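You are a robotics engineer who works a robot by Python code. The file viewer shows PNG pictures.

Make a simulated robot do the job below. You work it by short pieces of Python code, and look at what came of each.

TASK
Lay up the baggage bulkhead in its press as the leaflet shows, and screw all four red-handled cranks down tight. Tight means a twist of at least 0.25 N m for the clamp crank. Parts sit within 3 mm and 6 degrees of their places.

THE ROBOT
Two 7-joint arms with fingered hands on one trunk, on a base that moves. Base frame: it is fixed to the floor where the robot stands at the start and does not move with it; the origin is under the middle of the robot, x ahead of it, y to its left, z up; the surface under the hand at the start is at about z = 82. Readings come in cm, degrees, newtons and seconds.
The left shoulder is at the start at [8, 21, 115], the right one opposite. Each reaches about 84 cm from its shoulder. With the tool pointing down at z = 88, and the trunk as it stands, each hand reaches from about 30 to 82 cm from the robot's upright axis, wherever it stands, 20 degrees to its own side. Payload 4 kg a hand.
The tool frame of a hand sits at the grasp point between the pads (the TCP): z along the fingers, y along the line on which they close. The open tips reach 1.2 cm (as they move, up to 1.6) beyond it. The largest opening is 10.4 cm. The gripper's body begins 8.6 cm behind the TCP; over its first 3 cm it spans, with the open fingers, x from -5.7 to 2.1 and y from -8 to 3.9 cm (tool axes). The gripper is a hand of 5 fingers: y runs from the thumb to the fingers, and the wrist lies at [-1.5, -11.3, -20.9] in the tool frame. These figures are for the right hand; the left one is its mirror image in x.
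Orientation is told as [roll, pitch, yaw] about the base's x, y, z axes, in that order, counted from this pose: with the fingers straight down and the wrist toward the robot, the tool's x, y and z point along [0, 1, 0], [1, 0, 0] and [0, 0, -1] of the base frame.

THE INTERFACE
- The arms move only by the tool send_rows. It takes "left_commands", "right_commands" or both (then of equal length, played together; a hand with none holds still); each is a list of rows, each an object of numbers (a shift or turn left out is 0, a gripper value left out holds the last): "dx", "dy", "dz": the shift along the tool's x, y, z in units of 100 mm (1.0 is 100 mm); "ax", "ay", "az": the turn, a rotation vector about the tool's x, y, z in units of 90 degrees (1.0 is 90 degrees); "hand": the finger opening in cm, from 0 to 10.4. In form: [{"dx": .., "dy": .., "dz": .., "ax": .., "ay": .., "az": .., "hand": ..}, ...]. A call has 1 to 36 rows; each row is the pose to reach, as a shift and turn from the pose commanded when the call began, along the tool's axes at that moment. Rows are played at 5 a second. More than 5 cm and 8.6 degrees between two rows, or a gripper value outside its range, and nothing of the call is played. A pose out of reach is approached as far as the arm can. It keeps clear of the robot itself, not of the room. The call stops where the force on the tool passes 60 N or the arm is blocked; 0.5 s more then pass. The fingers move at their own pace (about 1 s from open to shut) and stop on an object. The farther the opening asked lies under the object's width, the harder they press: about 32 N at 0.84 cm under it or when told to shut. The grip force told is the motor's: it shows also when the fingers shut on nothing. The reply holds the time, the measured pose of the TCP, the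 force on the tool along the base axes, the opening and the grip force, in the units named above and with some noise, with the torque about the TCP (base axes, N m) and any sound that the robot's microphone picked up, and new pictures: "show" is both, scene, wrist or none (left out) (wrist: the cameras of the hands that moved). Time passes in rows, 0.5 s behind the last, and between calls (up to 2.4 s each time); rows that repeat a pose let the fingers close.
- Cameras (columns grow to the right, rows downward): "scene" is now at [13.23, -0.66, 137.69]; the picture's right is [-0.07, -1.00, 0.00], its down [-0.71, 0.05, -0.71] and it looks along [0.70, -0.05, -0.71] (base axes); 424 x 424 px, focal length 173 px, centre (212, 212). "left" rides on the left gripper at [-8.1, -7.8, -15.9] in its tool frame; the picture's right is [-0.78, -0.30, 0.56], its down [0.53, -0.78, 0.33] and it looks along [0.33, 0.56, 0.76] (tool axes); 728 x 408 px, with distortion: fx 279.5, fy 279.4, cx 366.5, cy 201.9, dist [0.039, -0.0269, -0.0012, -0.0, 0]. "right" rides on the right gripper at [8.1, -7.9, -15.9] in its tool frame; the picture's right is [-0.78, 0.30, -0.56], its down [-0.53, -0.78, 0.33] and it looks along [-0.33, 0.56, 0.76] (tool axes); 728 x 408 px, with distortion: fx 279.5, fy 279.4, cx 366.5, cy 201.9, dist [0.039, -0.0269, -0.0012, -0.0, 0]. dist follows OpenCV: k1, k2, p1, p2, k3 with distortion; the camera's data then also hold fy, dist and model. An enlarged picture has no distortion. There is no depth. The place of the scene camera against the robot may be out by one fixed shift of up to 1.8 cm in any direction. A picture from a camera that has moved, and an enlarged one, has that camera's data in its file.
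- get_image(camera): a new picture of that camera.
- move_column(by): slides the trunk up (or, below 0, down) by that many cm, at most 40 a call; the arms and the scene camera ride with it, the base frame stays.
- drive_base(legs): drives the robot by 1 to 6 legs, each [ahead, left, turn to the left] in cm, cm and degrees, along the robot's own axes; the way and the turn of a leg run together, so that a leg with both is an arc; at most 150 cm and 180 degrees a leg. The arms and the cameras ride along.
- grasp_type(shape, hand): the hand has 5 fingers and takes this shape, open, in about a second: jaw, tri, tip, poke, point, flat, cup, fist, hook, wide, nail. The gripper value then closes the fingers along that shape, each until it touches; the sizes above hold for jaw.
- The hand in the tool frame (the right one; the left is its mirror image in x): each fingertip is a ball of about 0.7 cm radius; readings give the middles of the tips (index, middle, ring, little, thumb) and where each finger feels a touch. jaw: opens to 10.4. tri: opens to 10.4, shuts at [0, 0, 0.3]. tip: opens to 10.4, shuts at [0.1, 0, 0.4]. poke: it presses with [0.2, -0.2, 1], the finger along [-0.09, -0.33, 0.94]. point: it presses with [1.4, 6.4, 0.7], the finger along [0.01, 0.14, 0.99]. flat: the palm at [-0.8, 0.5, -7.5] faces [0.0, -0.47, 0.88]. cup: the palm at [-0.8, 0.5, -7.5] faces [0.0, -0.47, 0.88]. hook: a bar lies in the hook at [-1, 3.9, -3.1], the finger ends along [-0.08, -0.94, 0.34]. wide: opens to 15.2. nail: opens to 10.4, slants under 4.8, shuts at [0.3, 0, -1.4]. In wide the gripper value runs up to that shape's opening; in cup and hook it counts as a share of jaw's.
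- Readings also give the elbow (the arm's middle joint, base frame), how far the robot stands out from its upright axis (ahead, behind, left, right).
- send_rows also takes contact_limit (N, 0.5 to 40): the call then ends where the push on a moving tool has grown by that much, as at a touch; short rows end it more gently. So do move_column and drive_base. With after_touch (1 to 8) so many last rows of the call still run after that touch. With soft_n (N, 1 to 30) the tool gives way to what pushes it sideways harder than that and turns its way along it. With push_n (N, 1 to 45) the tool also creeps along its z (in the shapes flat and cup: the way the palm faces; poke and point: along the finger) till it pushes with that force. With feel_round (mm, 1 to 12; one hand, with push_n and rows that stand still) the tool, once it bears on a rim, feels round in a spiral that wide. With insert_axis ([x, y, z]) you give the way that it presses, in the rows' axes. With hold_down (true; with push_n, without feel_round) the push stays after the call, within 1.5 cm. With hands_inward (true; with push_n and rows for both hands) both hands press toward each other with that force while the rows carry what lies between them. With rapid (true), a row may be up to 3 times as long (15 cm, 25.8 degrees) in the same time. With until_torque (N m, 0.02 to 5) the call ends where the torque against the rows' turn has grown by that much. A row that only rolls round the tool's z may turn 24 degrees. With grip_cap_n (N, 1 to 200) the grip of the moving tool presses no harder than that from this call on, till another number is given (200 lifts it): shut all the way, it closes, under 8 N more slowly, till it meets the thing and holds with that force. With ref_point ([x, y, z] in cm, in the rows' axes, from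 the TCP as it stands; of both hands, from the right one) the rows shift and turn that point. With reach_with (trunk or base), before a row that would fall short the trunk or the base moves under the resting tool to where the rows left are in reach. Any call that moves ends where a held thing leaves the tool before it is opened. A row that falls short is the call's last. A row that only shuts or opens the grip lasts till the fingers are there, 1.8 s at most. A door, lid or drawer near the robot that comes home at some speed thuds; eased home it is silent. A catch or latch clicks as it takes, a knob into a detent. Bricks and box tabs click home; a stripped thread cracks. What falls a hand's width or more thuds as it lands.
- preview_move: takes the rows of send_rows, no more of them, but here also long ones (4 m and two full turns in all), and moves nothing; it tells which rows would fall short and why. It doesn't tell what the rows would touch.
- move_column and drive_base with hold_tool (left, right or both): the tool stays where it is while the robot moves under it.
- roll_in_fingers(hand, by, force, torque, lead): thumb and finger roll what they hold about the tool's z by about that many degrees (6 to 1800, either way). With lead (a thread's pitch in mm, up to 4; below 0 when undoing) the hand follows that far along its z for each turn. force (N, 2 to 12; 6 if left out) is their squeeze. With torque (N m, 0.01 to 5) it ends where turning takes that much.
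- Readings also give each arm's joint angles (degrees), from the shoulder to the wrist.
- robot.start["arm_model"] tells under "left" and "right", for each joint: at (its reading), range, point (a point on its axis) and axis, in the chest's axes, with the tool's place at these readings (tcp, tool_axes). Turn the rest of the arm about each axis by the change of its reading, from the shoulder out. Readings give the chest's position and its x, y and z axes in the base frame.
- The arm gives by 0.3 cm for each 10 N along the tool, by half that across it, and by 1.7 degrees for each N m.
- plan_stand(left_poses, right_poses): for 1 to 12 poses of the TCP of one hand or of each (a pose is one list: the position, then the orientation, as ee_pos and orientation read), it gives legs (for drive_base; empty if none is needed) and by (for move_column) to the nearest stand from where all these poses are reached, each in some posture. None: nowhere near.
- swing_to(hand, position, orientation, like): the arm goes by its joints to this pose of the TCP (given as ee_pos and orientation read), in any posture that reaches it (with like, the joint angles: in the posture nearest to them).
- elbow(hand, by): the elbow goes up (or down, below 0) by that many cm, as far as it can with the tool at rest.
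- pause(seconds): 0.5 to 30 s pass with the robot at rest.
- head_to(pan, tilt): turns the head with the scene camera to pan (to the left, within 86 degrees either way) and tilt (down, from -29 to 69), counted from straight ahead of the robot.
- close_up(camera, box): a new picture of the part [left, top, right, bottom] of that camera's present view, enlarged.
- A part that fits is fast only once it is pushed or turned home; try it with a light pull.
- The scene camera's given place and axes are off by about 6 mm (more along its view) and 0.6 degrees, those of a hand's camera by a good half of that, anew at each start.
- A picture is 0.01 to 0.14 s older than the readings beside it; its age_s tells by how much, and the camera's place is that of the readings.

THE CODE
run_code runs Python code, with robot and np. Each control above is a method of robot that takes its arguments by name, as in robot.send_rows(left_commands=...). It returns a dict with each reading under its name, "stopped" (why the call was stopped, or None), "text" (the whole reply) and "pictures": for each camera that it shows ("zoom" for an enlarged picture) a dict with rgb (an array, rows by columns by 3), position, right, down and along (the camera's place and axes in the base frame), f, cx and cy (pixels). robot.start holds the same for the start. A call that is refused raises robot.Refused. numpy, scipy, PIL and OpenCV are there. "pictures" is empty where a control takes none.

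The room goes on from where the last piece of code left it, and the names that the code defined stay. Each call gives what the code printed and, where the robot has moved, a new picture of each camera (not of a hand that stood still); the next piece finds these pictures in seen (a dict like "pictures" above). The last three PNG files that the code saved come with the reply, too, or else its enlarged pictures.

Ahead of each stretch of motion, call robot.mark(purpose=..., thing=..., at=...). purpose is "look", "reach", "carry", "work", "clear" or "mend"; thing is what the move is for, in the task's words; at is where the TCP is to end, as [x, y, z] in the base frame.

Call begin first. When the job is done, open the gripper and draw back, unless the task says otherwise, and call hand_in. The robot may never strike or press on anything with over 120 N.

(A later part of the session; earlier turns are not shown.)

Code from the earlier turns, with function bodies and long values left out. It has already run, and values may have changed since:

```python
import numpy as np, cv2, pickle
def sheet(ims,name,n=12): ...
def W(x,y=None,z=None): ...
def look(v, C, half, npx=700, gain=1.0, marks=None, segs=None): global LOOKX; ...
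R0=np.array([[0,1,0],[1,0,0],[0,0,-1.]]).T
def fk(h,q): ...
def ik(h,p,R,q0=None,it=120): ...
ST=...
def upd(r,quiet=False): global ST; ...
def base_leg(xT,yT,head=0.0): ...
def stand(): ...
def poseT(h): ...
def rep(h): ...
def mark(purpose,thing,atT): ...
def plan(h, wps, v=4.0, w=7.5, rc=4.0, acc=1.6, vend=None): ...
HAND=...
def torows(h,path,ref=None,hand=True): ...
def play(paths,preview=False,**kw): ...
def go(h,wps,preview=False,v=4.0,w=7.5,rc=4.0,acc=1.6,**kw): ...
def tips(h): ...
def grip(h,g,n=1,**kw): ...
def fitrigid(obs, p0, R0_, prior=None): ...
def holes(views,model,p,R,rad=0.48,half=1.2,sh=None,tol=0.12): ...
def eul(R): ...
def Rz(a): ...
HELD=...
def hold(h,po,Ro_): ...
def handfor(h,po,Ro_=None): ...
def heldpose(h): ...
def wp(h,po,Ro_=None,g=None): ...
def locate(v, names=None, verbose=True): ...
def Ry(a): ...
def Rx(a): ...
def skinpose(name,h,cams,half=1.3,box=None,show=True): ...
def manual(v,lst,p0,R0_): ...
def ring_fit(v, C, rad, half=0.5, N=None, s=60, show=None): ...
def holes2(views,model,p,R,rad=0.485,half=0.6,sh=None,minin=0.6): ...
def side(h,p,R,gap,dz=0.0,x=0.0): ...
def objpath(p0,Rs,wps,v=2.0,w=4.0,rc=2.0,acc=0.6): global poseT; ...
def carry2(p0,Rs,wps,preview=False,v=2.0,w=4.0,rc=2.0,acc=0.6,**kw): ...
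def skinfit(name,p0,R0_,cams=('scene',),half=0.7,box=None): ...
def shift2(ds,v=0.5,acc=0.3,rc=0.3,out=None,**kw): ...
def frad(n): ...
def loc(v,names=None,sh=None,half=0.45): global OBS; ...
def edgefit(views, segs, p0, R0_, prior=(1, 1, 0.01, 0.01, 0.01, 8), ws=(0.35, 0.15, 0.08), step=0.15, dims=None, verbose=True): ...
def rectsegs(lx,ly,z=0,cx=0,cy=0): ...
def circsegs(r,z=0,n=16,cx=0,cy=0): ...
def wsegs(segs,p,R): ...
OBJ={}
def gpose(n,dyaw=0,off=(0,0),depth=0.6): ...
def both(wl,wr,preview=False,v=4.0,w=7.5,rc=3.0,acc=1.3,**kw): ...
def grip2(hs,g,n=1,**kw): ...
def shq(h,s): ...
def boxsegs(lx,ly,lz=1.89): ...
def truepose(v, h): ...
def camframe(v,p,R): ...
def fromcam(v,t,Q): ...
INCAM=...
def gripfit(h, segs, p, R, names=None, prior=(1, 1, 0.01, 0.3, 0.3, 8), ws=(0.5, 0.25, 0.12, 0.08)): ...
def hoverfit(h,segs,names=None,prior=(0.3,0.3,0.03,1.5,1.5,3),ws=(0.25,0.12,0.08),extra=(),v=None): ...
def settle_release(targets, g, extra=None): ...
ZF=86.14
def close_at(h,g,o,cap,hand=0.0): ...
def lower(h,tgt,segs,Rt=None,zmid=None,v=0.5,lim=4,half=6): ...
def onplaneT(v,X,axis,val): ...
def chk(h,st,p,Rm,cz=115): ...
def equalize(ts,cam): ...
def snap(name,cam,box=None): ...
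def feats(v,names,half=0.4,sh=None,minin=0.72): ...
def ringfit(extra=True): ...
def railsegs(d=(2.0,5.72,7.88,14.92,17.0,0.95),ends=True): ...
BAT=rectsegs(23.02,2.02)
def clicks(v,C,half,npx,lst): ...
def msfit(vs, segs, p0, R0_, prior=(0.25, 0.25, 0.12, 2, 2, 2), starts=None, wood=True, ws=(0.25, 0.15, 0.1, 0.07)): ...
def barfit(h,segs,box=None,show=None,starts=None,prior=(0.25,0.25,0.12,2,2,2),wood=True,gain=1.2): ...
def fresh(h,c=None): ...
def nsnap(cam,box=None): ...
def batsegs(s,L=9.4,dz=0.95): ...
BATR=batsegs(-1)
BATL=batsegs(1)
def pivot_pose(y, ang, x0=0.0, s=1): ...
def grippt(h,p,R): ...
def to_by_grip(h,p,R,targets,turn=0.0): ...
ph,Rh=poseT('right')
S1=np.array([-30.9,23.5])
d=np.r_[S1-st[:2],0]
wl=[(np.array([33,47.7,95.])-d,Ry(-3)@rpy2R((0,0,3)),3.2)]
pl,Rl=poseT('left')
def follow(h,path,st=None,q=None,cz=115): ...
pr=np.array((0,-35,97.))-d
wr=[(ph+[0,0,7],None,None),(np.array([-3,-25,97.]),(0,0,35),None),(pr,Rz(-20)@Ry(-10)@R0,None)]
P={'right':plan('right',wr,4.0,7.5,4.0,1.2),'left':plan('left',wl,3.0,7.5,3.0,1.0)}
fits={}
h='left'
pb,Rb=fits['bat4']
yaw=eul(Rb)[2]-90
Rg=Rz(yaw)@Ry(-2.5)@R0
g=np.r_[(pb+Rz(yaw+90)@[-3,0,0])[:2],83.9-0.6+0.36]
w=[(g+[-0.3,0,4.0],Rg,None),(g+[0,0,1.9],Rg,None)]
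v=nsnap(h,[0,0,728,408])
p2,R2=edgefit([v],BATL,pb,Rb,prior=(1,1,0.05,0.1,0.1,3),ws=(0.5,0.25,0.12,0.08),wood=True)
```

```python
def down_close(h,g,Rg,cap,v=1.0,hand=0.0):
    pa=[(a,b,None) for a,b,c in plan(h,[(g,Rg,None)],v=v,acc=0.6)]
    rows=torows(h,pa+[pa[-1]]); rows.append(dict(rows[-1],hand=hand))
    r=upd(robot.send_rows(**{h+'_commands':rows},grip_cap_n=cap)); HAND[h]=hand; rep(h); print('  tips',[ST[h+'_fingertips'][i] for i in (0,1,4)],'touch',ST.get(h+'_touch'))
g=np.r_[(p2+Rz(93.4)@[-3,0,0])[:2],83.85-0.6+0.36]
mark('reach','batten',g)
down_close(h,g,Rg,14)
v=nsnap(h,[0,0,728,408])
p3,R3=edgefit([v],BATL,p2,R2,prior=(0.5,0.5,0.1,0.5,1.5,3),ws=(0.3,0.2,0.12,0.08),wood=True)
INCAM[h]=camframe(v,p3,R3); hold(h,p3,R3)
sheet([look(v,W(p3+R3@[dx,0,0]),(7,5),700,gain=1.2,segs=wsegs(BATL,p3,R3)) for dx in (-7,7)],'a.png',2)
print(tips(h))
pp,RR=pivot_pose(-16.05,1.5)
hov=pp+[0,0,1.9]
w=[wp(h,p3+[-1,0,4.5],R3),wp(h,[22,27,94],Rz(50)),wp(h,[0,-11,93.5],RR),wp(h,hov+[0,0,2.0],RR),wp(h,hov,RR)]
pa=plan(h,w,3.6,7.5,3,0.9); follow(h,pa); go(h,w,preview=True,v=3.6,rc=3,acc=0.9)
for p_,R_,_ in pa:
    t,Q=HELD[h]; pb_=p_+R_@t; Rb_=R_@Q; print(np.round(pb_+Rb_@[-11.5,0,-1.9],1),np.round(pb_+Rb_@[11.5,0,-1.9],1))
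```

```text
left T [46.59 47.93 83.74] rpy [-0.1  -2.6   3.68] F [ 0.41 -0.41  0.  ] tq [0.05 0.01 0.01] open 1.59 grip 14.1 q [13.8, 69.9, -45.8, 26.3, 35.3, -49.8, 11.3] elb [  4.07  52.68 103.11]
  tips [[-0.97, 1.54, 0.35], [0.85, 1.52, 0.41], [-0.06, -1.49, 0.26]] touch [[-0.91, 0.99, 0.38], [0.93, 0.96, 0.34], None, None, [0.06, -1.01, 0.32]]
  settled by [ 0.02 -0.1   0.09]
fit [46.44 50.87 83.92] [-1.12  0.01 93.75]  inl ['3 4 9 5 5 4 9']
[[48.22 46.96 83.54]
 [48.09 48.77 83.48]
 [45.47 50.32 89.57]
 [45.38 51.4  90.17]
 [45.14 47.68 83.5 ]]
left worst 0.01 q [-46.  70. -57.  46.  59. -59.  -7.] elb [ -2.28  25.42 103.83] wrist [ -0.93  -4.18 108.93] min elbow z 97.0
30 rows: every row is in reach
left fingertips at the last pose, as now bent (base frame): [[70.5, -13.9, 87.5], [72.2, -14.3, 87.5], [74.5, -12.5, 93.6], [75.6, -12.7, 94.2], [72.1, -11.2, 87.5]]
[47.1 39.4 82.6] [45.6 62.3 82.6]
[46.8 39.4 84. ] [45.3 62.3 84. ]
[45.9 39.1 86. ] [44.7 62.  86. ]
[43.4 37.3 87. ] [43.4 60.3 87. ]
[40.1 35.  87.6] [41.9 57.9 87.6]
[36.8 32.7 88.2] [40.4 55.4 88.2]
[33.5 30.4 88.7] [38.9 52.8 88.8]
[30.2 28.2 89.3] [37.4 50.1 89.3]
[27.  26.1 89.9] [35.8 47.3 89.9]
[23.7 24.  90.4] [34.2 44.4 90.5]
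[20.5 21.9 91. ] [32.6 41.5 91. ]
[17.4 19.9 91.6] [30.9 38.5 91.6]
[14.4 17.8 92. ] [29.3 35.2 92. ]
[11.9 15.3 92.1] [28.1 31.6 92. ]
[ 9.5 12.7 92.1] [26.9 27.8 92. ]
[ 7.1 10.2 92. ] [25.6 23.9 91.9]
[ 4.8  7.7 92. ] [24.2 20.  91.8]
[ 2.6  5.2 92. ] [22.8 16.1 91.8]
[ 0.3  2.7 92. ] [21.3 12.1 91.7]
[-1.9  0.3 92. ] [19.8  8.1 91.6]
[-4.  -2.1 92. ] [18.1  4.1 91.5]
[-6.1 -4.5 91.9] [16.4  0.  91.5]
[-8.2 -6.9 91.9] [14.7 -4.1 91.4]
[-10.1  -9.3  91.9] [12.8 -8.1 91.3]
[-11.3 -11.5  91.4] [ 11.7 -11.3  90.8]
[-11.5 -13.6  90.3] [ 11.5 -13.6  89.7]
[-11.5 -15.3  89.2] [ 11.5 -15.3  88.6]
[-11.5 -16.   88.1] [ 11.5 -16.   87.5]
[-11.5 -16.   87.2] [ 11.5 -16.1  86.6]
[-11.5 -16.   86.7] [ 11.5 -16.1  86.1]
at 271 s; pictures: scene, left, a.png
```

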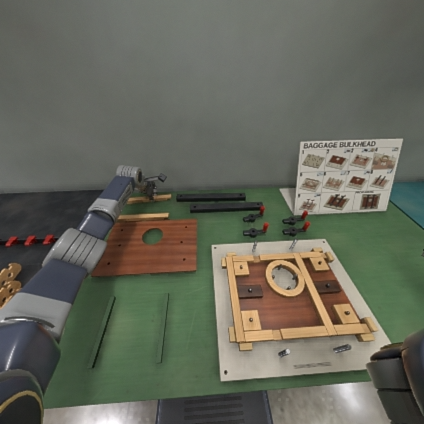

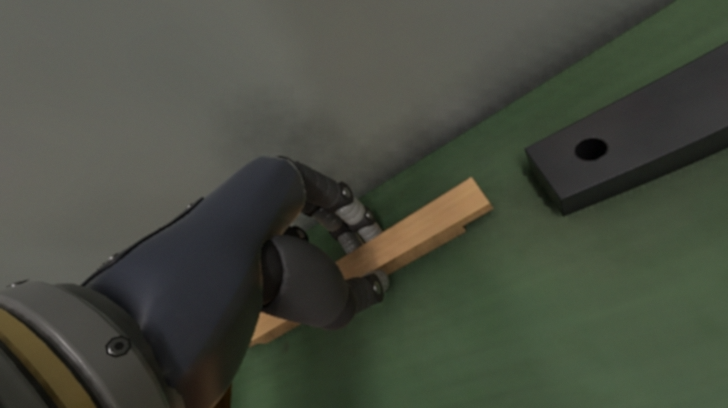

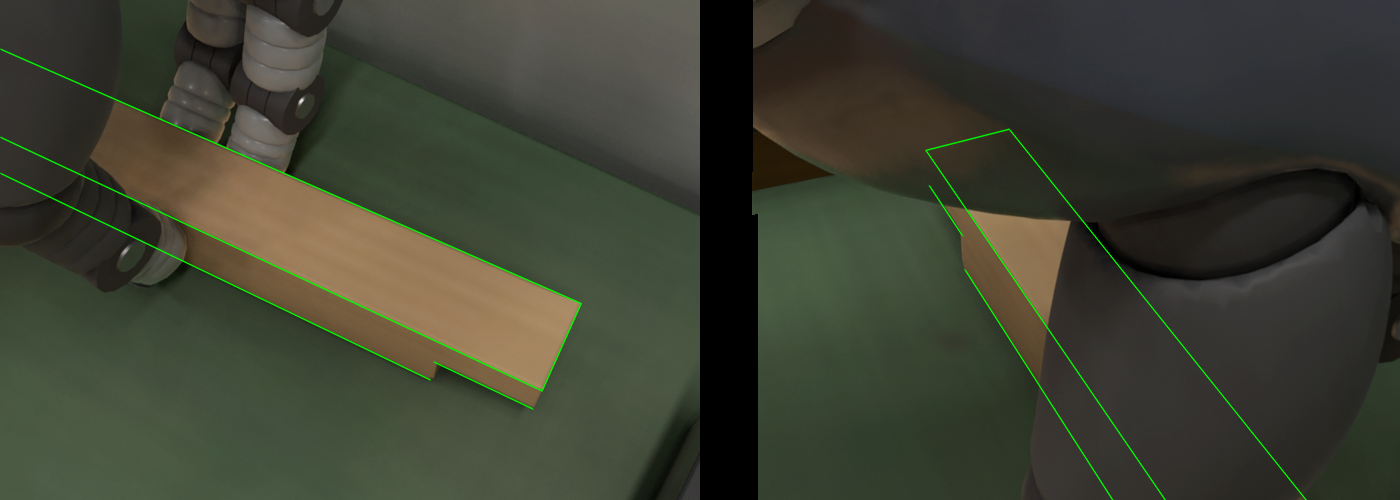

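```python
w=[wp(h,p3+[-1,0,4.5],R3),wp(h,[21,27,95.5],Rz(50)),wp(h,[0,-13,95],RR),wp(h,hov+[0,0,2.0],RR),wp(h,hov,RR)]
mark('carry','batten',handfor(h,[0,-16,ZF],np.eye(3))[0])
go(h,w,v=3.6,rc=3,acc=0.9)
p,R,vs=barfit(h,BATL,box=[260,230,424,380],show=[(-9,0,0),(9,0,0)],prior=(0.25,0.25,0.15,2,3,2))
print(p,eul(R),'front',p+R@[-11.5,0,-0.95],'rear',p+R@[11.5,0,-0.95])
```

```text
| left joints allow a turn about the tool's z of: [40.0, -80.0]
left T [ -2.77 -16.25  87.71] rpy [ -1.4   -1.1  -89.52] F [-0.02  0.1  -0.3 ] tq [-0.03 -0.05  0.01] open 1.44 grip 14.1 q [-46.3, 70.5, -59.4, 46.4, 59.2, -58.8, -5.0] elb [ -2.2   25.53 103.59]
  settled by [0.03 0.22 0.25]
l100 loc [ 0.05 -0.15  0.21 -0.01 -0.04 -0.04] scFR:0.7 pBR:0.3 pFR:1.0 sFR:0.0
score 66.1 fit [  0.24 -16.34  87.88] [ 1.12  0.94 -1.37]  inl ['0 4 9 4 5 3 3', '0 4 9 5 3 0 2']
   slip [ 0.   -0.07  0.05] [ 0.78 -0.47 -1.7 ]
[  0.24 -16.34  87.88] [ 1.12  0.94 -1.37] front [-11.27 -16.04  87.12] rear [ 11.72 -16.59  86.74]
at 278 s; pictures: scene, left, a.png
```

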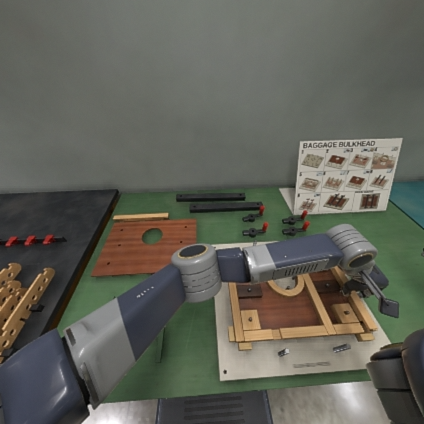

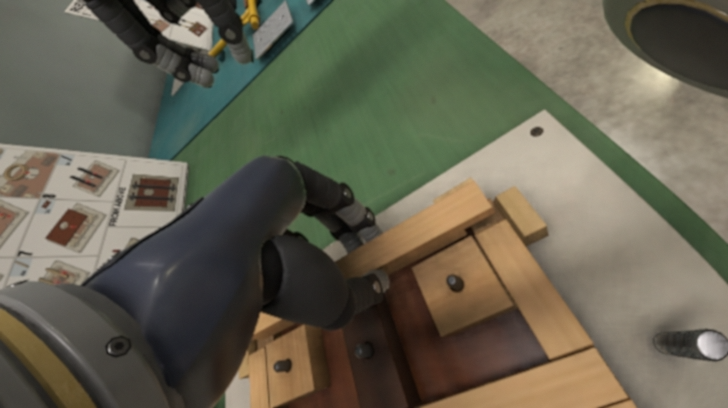

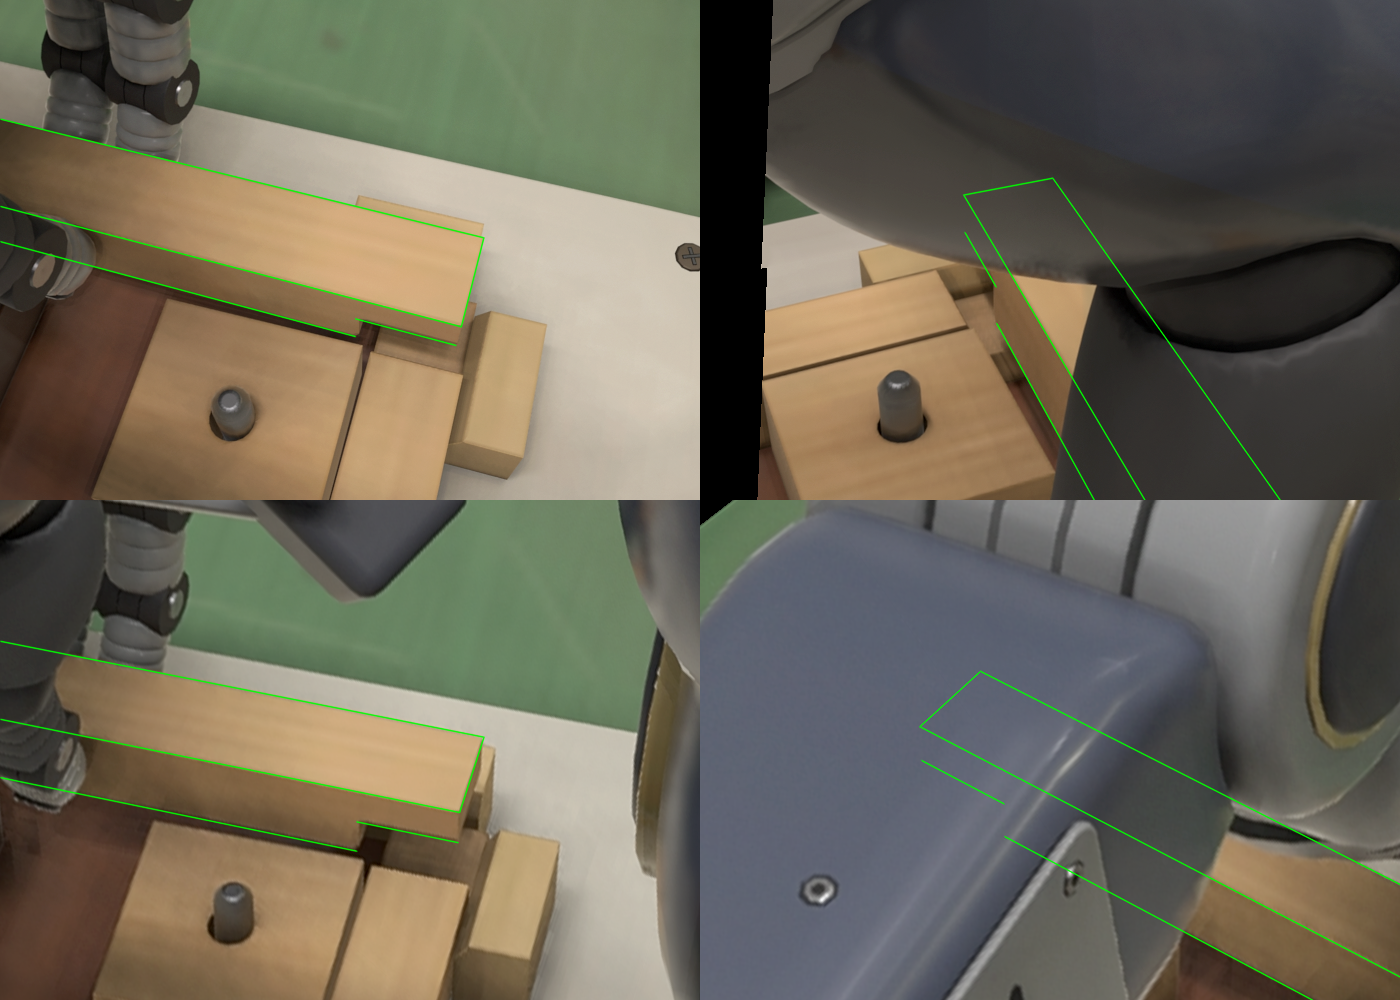

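```python
vr=nsnap('right',[0,0,330,408]); loc(vr)
p,R=msfit(vs+[vr],BAT+BATL[4:]+BATR[4:],p,R,prior=(0.25,0.25,0.15,2,3,2))
INCAM[h]=camframe(vs[0],p,R); hold(h,p,R)
print(p,eul(R),'front',p+R@[-11.5,0,-0.95],'rear',p+R@[11.5,0,-0.95])
sheet([look(vr,W(p+R@np.array(q,float)),(7,5),700,gain=1.2,segs=wsegs(BATR,p,R)) for q in [(0,0,0),(9,0,0)]],'a.png',2)
```

```text
settled by [ 0.35  0.   -0.  ]
r102 loc [-0.09  0.14 -0.07  0.02  0.07  0.1 ] scBR:0.3 ck3:0.3 ck4:0.3
score 93.2 fit [  0.24 -16.31  87.94] [ 1.38  0.7  -1.27]  inl ['0 4 9 4 5 3 3 1 0 2', '0 4 9 3 4 0 2 2 0 0', '9 3 0 1 0 3 0 4 9 0']
[  0.24 -16.31  87.94] [ 1.38  0.7  -1.27] front [-11.26 -16.04  87.13] rear [ 11.73 -16.55  86.85]
at 278 s; pictures: a.png
```

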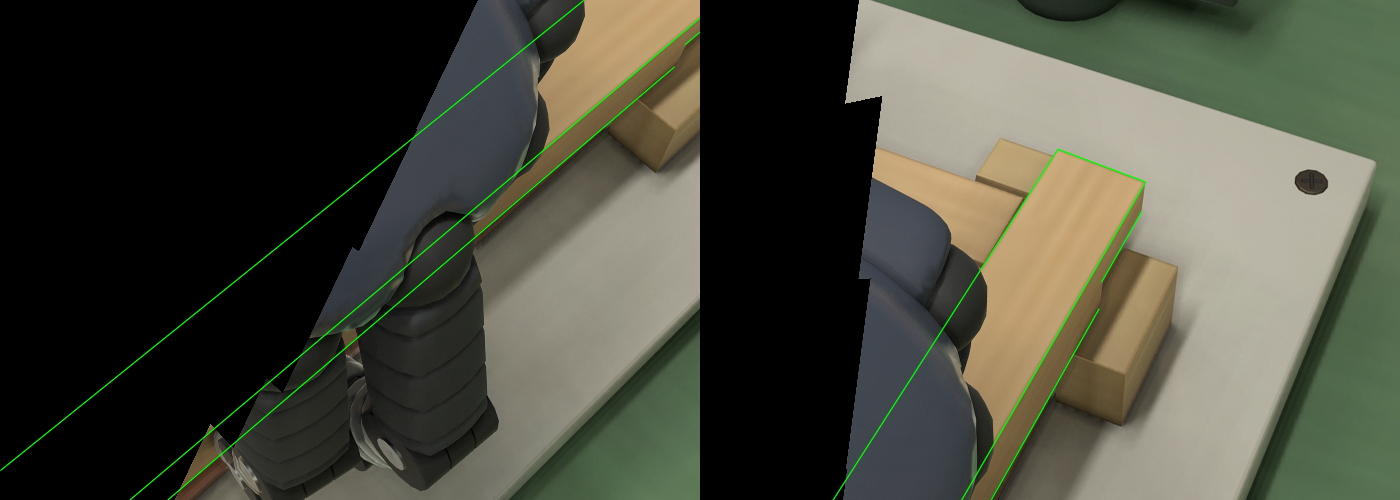

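```python
pp,RR=pivot_pose(-16.06,3.0,-0.02)
w=[wp(h,pp+[0,0,1.3],RR),wp(h,pp+[0,0,0.45],RR)]
go(h,w,v=0.45,acc=0.25,rc=0.3,contact_limit=3)
def barfit2(h,segs,box,obox,show=((-9,0,0),(9,0,0)),prior=(0.25,0.25,0.15,2,3,2),starts=None,p0=None,R0_=None):
    o='right' if h=='left' else 'left'
    v=nsnap(h,[0,0,728,408]); loc(v); vs=[v]
    if obox: vo=nsnap(o,obox); loc(vo); vs.append(vo)
    if box: sv=nsnap('scene',box); locate(sv,verbose=None); vs.append(sv)
    pa,Ra=fromcam(v,*INCAM[h])
    p,R=msfit(vs,segs,pa if p0 is None else p0,Ra if R0_ is None else R0_,prior,starts); print('   slip',p-pa,eul(R@Ra.T)); INCAM[h]=camframe(v,p,R); hold(h,p,R)
    sheet([look(u,W(p+R@np.array(q,float)),(7,5),600,gain=1.2,segs=wsegs(BAT,p,R)) for u in vs[:2] for q in show],'a.png',2)
    print(p,eul(R),'front',p+R@[-11.5,0,0],'rear',p+R@[11.5,0,0])
    return p,R,vs
p,R,vs=barfit2(h,BAT+BATL[4:]+BATR[4:],[260,230,424,380],[0,0,330,408])
```

```text
| left joints allow a turn about the tool's z of: [40.0, -80.0]
left T [ -2.99 -15.93  87.25] rpy [ -3.9   -2.6  -88.32] F [-0.31 -0.39 -0.5 ] tq [0.03 0.02 0.01] open 1.48 grip 14.4 q [-45.0, 68.6, -58.5, 47.9, 59.4, -57.4, -3.9] elb [ -2.01  26.38 102.82]
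  settled by [ 0.18 -0.04  0.09]
l103 loc [ 0.05 -0.13  0.06 -0.04 -0.09 -0.03] scFR:0.6 pBR:0.4 pFR:1.3 sFR:0.2
  settled by [ 0.35  0.   -0.  ]
r104 loc [-0.1   0.15 -0.06  0.02  0.07  0.1 ] scBR:0.3 ck3:0.2 ck4:0.2
score 89.8 fit [  0.12 -16.04  87.2 ] [0.04 5.58 0.49]  inl ['0 3 6 5 3 0 3 1 2 0', '9 3 0 1 0 0 0 3 8 0', '0 4 9 5 4 0 0 2 0 2']
   slip [-0.01  0.04 -0.1 ] [0.17 2.51 0.44]
[  0.12 -16.04  87.2 ] [0.04 5.58 0.49] front [-11.33 -16.14  88.32] rear [ 11.56 -15.94  86.08]
at 279 s; pictures: scene, left, a.png
```

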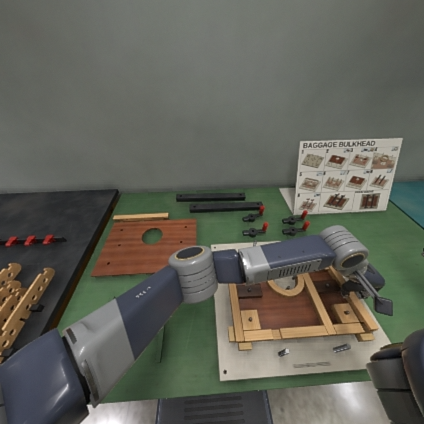

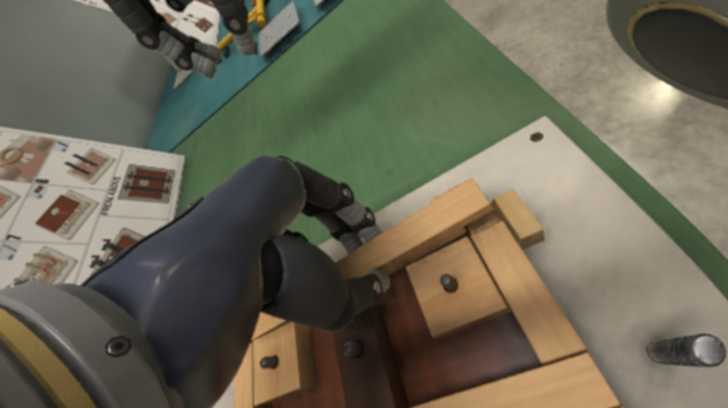

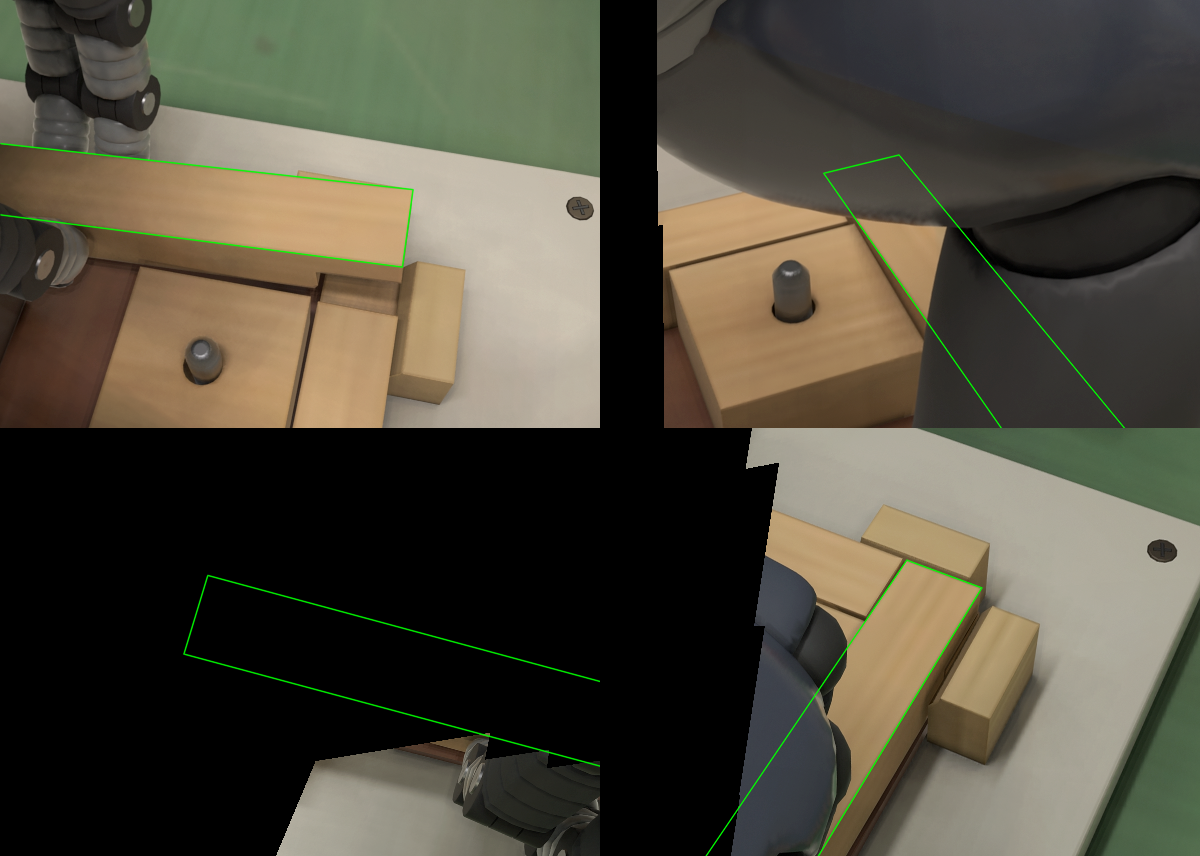

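```python
w=to_by_grip(h,p,R,[pivot_pose(-16.0,3.2,-0.02),pivot_pose(-16.0,1.5,-0.02),pivot_pose(-16.0,0.05,0)],turn=0.6)
r=go(h,w,v=0.45,acc=0.25,rc=0.3,contact_limit=4)
p,R,vs=barfit2(h,BAT,[260,230,424,380],[0,0,330,408],p0=np.array([0,-16,ZF+0.1]),R0_=Ry(0.4),prior=(0.25,0.25,0.25,1,2,1),starts=[(0,0,0),(0,1.5,0)])
```

```text
| left joints allow a turn about the tool's z of: [40.0, -80.0]
left T [ -3.08 -16.02  85.8 ] rpy [ -0.4   -2.5  -88.92] F [-0.05  0.19  0.7 ] tq [-0.    0.01  0.01] open 1.48 grip 13.7 q [-45.3, 67.5, -60.4, 49.0, 55.9, -55.7, -2.8] elb [ -1.7   26.32 102.31]
  settled by [0.17 0.1  0.16]
l106 loc [ 0.09 -0.15  0.1  -0.06 -0.01  0.13] scFR:0.7 pFR:0.9 sFR:0.3
  settled by [0.36 0.   0.  ]
r107 loc [-0.1   0.14 -0.06  0.02  0.07  0.1 ] scBR:0.3 ck3:0.2 ck4:0.3
score 58.2 fit [ -0.01 -16.03  86.11] [ 0.55  0.29 -0.05]  inl ['0 4 9 5', '2 3 0 2', '0 3 9 4']
   slip [-0.01  0.02  0.14] [ 0.5  -1.9  -0.13]
[ -0.01 -16.03  86.11] [ 0.55  0.29 -0.05] front [-11.51 -16.02  86.17] rear [ 11.49 -16.04  86.05]
at 281 s; pictures: scene, left, a.png
```

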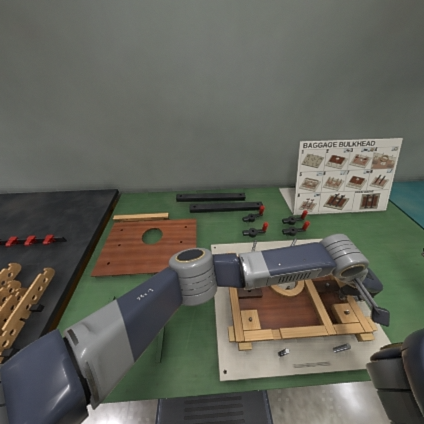

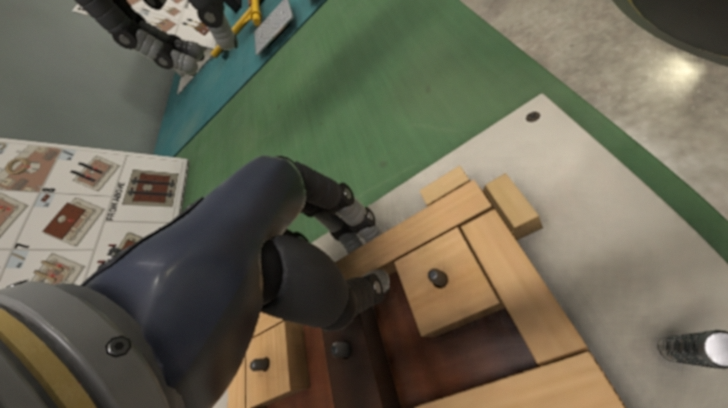

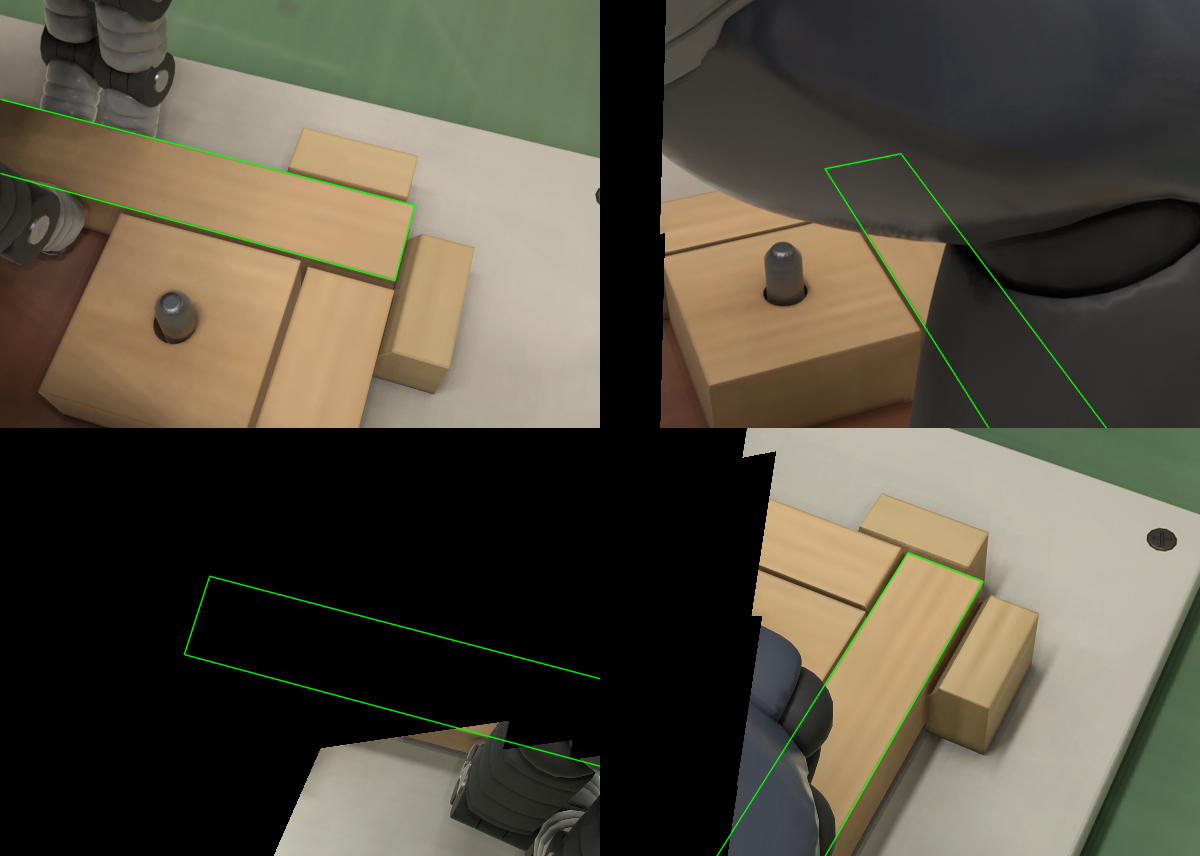

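```python
ph,Rh=poseT(h)
mark('clear','batten',ph+[0,0,6])
rows=torows(h,[(ph+[0,0,-0.05],Rh,2.6)])
upd(robot.send_rows(left_commands=rows)); HAND[h]=2.6; rep(h)
pb,Rb=fits['bat3']; yaw=eul(Rb)[2]-90
Rg=Rz(yaw)@R0
g=np.r_[(pb+Rz(yaw+90)@[-3,0,0])[:2],83.9-0.6+0.36]+[0.25,0,0]
w=[(ph+[0,0,8],None,None),(np.array([30,43,93.]),Rg,2.9),(g+[0,0,4.5],Rg,2.9),(g+[0,0,1.9],Rg,2.9)]
pa=plan(h,w,4,7.5,3,1.0); follow(h,pa); print(min(np.hypot(*(p_[:2]-[14.3,6.8]))+0*p_[2] for p_,_,_ in pa),[np.round(p_,0).tolist() for p_,_,_ in pa[3:16]])
mark('reach','batten',g)
go(h,w,v=4,rc=3.0,acc=1.0)
v=nsnap(h,[0,0,728,408])
p2,R2=edgefit([v],BATL,pb,Rb,prior=(1,1,0.05,0.1,0.1,3),ws=(0.5,0.25,0.12,0.08),wood=True)
pk,Rk=edgefit([v],rectsegs(23,34)+circsegs(4,0,16,3.62,0),np.array([20,44,83.6]),np.eye(3),prior=(1,1,0.1,0.1,0.1,3),ws=(0.5,0.25,0.12,0.08))
print(tips(h))
sheet([look(v,W(p2+R2@[dx,0,0]),(7,5),700,gain=1.2,segs=wsegs(BATL,p2,R2)+wsegs(rectsegs(23,34),pk,Rk)) for dx in (-6,7)],'a.png',2)
```

```text
left T [ -3.07 -16.03  85.83] rpy [ -0.5   -2.5  -88.92] F [-0.58  0.27  0.1 ] tq [ 0.01  0.   -0.02] open 2.52 grip 0.1 q [-45.3, 67.5, -60.3, 48.9, 56.0, -55.7, -2.8] elb [ -1.7   26.32 102.31]
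left worst 0.01 q [ 34.  56. -54.  69.  33. -70.  18.] elb [-3.52 59.26 97.36] wrist [ 23.3   49.17 106.49] min elbow z 97.4
3.9827999819361293 [[-3.0, -15.0, 93.0], [-1.0, -12.0, 94.0], [1.0, -9.0, 94.0], [3.0, -5.0, 94.0], [5.0, -2.0, 94.0], [7.0, 1.0, 94.0], [9.0, 5.0, 94.0], [11.0, 8.0, 94.0], [13.0, 12.0, 94.0], [14.0, 15.0, 93.0], [16.0, 19.0, 93.0], [18.0, 22.0, 93.0], [20.0, 25.0, 93.0]]
| left joints allow a turn about the tool's z of: [80.0, -100.0]
left T [34.67 47.74 85.45] rpy [-0.2  -0.3  -0.22] F [ 0.48  0.53 -1.6 ] tq [ 0.04 -0.01  0.01] open 2.78 grip 0.0 q [34.7, 55.2, -53.9, 71.1, 32.4, -70.2, 18.2] elb [-3.77 59.36 96.79]
  settled by [0.12 0.03 0.01]
fit [34.5  50.68 83.83] [-0.47 -0.09 90.12]  inl ['5 5 9 6 3 9 1']
fit [20.09 43.99 83.63] [-0.23 -0.06  0.01]  inl ['8 0 0 1 6 7 4 0 0 0 0 0 0 0 0 1 6 7 7 7']
[[36.84 46.99 85.06]
 [36.89 48.6  85.08]
 [34.11 50.27 90.99]
 [33.99 51.41 91.58]
 [32.57 47.83 85.16]]
at 288 s; pictures: scene, left, a.png
```

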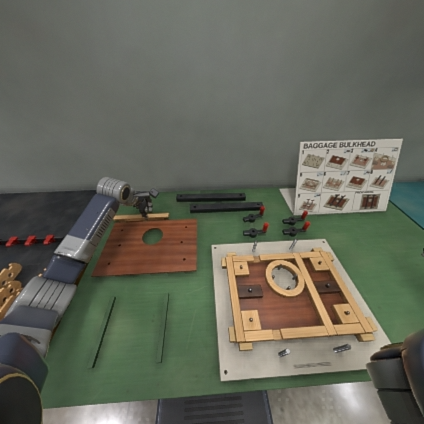

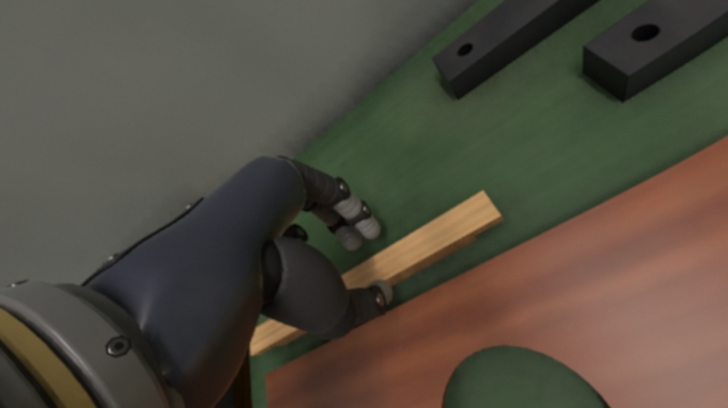

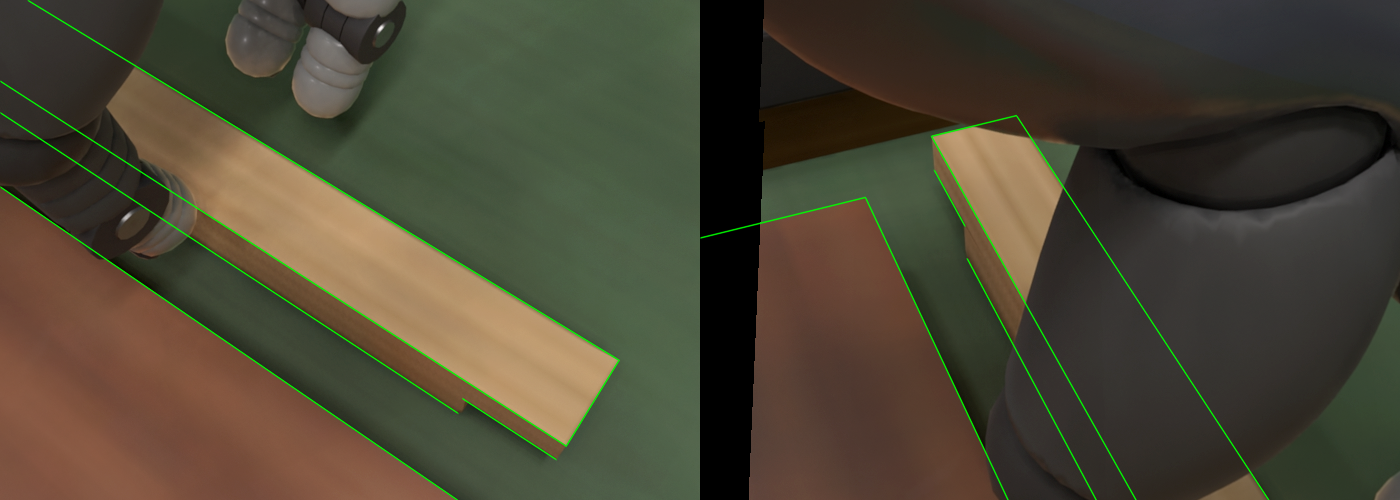

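```python
tp=tips(h)[4]
im=look(v,W(tp+[-1,0,1]),4,800,gain=1.8,marks=[W(tp)]); LX=LOOKX
ph,Rh=poseT(h)
# grid in the thumb's mid plane (tool x=0): lines every 1 cm
segs=[]
for y in np.arange(-6,-0.9,1): segs.append((W(ph+Rh@[0,y,1]),W(ph+Rh@[0,y,-4])))
for z in np.arange(-4,1.1,1): segs.append((W(ph+Rh@[0,-6,z]),W(ph+Rh@[0,-1,z])))
im2=look(v,W(tp+[-1,0,1]),4,800,gain=1.8,segs=segs)
sheet([im,im2],'a.png',2)
print(ST['left_fingertips'])
```

```text
[[-0.77, 2.05, 0.41], [0.84, 2.09, 0.39], [2.48, -0.68, -5.54], [3.62, -0.8, -6.13], [0.05, -2.22, 0.3]]
at 288 s; pictures: a.png
```

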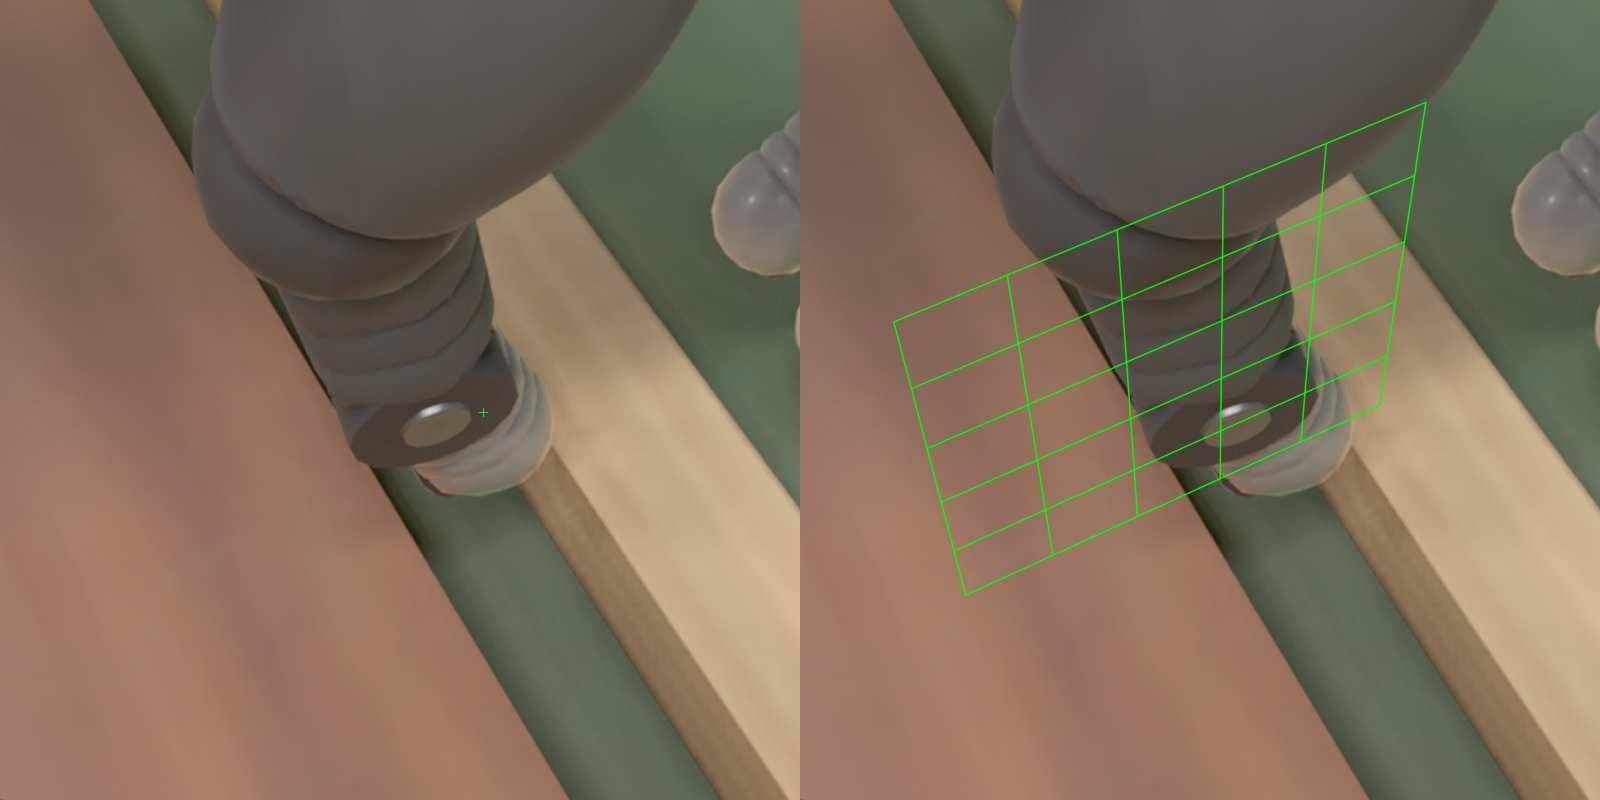

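```python
ph,Rh=poseT(h)
g=np.array([ph[0]+0.1,p2[1]-3.0,83.86-0.55+0.33])
mark('reach','batten',g)
down_close(h,g,Rg,14)
v=nsnap(h,[0,0,728,408])
p3,R3=edgefit([v],BATL,p2+[0.25,0,0],R2,prior=(0.5,0.5,0.1,0.5,1.5,3),ws=(0.4,0.25,0.12,0.08),wood=True)
INCAM[h]=camframe(v,p3,R3); hold(h,p3,R3)
sheet([look(v,W(p3+R3@[dx,0,0]),(7,5),700,gain=1.2,segs=wsegs(BATL,p3,R3)) for dx in (-7,7)],'a.png',2)
print(tips(h))
pp,RR=pivot_pose(6.8,2.0)
hov=pp+[0,0,1.9]
w=[wp(h,p3+[0,0,4.5],R3),wp(h,[16,31,95.5],Rz(50)),wp(h,[0,9.5,95.5],RR),wp(h,hov+[0,0,3.0],RR),wp(h,hov,RR)]
pa=plan(h,w,3.6,7.5,3,0.9); follow(h,pa); go(h,w,preview=True,v=3.6,rc=3,acc=0.9)
for p_,R_,_ in pa[8:]:
    t,Q=HELD[h]; pb_=p_+R_@t; Rb_=R_@Q; print(np.round(pb_+Rb_@[-11.5,0,-1.9],1),np.round(pb_+Rb_@[11.5,0,-1.9],1))
```

```text
left T [34.81 47.6  83.53] rpy [-0.1   0.3   0.18] F [-0.17 -0.56 -0.6 ] tq [-0.03 -0.02  0.05] open 1.4 grip 13.5 q [34.2, 53.7, -54.3, 69.5, 31.2, -68.4, 18.5] elb [-4.16 59.06 96.34]
  tips [[-0.83, 1.14, 0.39], [0.9, 1.3, 0.44], [0.01, -1.74, 0.31]] touch [[-0.91, 0.84, 0.42], [0.97, 0.97, 0.37], None, None, [-0.07, -1.23, 0.28]]
  settled by [0.02 0.13 0.25]
fit [34.78 50.71 83.85] [-0.76  0.   88.25]  inl ['6 5 9 5 3 3 1']
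[[35.98 46.91 83.39]
 [36.13 48.64 83.33]
 [34.18 50.24 89.9 ]
 [34.06 51.34 90.51]
 [33.09 47.74 83.48]]
left worst 0.02 q [ -4.  53. -69. 101.  55. -78.   3.] elb [ 0.78 44.59 96.32] wrist [ -1.03  17.64 109.55] min elbow z 96.3
24 rows: every row is in reach
left fingertips at the last pose, as now bent (base frame): [[75.9, 8.4, 87.7], [77.6, 7.9, 87.6], [79.8, 9.4, 94.1], [80.9, 9.2, 94.7], [77.4, 11.0, 87.8]]
[15.9 26.7 91.5] [27.  46.8 91.6]
[12.7 24.8 92.4] [25.5 43.9 92.4]
[ 9.7 22.8 93.2] [24.  40.8 93.2]
[ 6.6 20.9 93.6] [22.7 37.3 93.6]
[ 3.6 19.  93.7] [21.5 33.4 93.5]
[ 0.6 17.2 93.7] [20.2 29.4 93.5]
[-2.2 15.5 93.8] [18.6 25.2 93.4]
[-4.9 13.8 93.9] [16.9 21.  93.3]
[-7.5 12.2 93.9] [15.  16.7 93.3]
[-10.   10.6  94. ] [12.9 12.4 93.2]
[-11.3   9.1  93.2] [11.6  9.4 92.4]
[-11.5   7.8  91.4] [11.5  7.8 90.6]
[-11.5   6.9  89.7] [11.5  6.9 88.9]
[-11.5   6.8  88.3] [11.5  6.8 87.5]
[-11.5   6.8  87.3] [11.5  6.8 86.5]
[-11.5   6.8  86.9] [11.5  6.8 86.1]
at 290 s; pictures: scene, left, a.png
```

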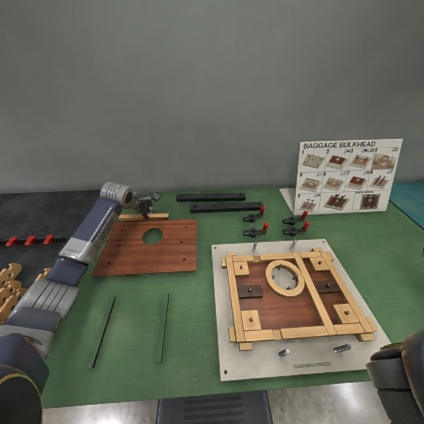

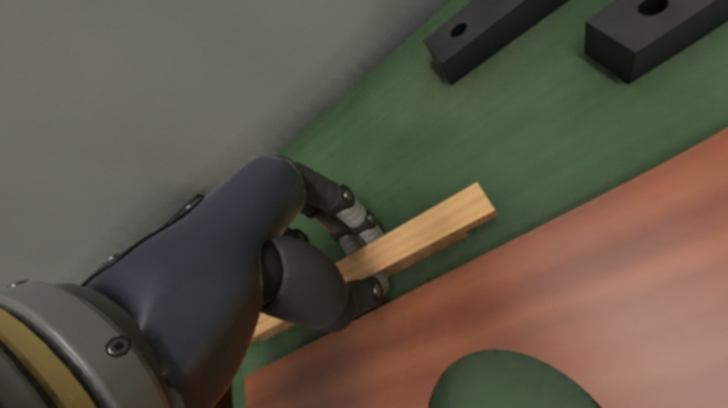

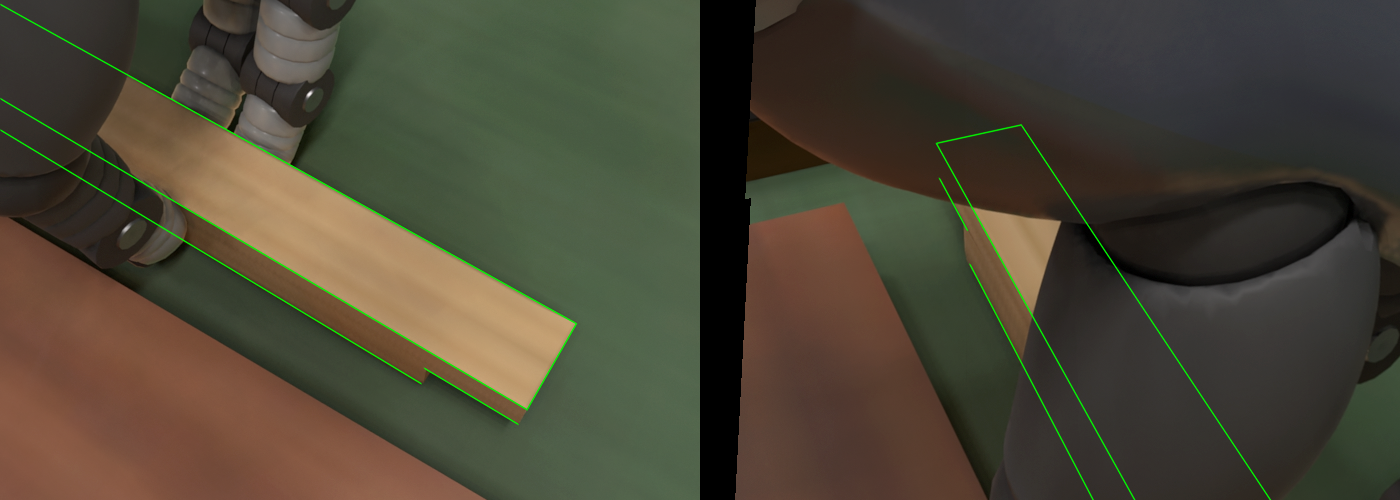

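```python
hov=pp+[0,0,2.2]
w=[wp(h,p3+[0,0,4.5],R3),wp(h,[16,31,95.5],Rz(50)),wp(h,[0,9.5,95.5],RR),wp(h,hov+[0,0,3.0],RR),wp(h,hov,RR)]
mark('carry','batten',handfor(h,[0,6.8,ZF],np.eye(3))[0])
go(h,w,v=3.6,rc=3,acc=0.9)
p,R,vs=barfit(h,BATL,box=[200,230,400,380],show=[(-9,0,0),(9,0,0)],prior=(0.25,0.25,0.15,2,3,2))
print(p,eul(R),'front',p+R@[-11.5,0,-0.95],'rear',p+R@[11.5,0,-0.95])
```

```text
| left joints allow a turn about the tool's z of: [170.0, -80.0]
left T [-2.99  6.53 88.3 ] rpy [ -2.     1.5  -88.22] F [ 0.58  0.15 -1.2 ] tq [-0.01 -0.    0.03] open 1.4 grip 13.9 q [-5.0, 53.0, -68.5, 101.9, 53.9, -78.6, 4.3] elb [ 1.01 44.05 96.22]
  settled by [-0.03  0.09  0.15]
l111 loc [-0.09 -0.18  0.13 -0.01 -0.   -0.01] scBR:0.6 pFL:0.2 pBR:0.7
score 63.3 fit [-0.03  6.64 88.5 ] [1.11 3.37 1.51]  inl ['0 4 9 5 5 8 8', '0 4 9 3 1 0 9']
   slip [-0.    0.13  0.07] [0.69 1.41 1.54]
[-0.03  6.64 88.5 ] [1.11 3.37 1.51] front [-11.56   6.36  88.23] rear [11.39  6.96 86.88]
at 296 s; pictures: scene, left, a.png
```

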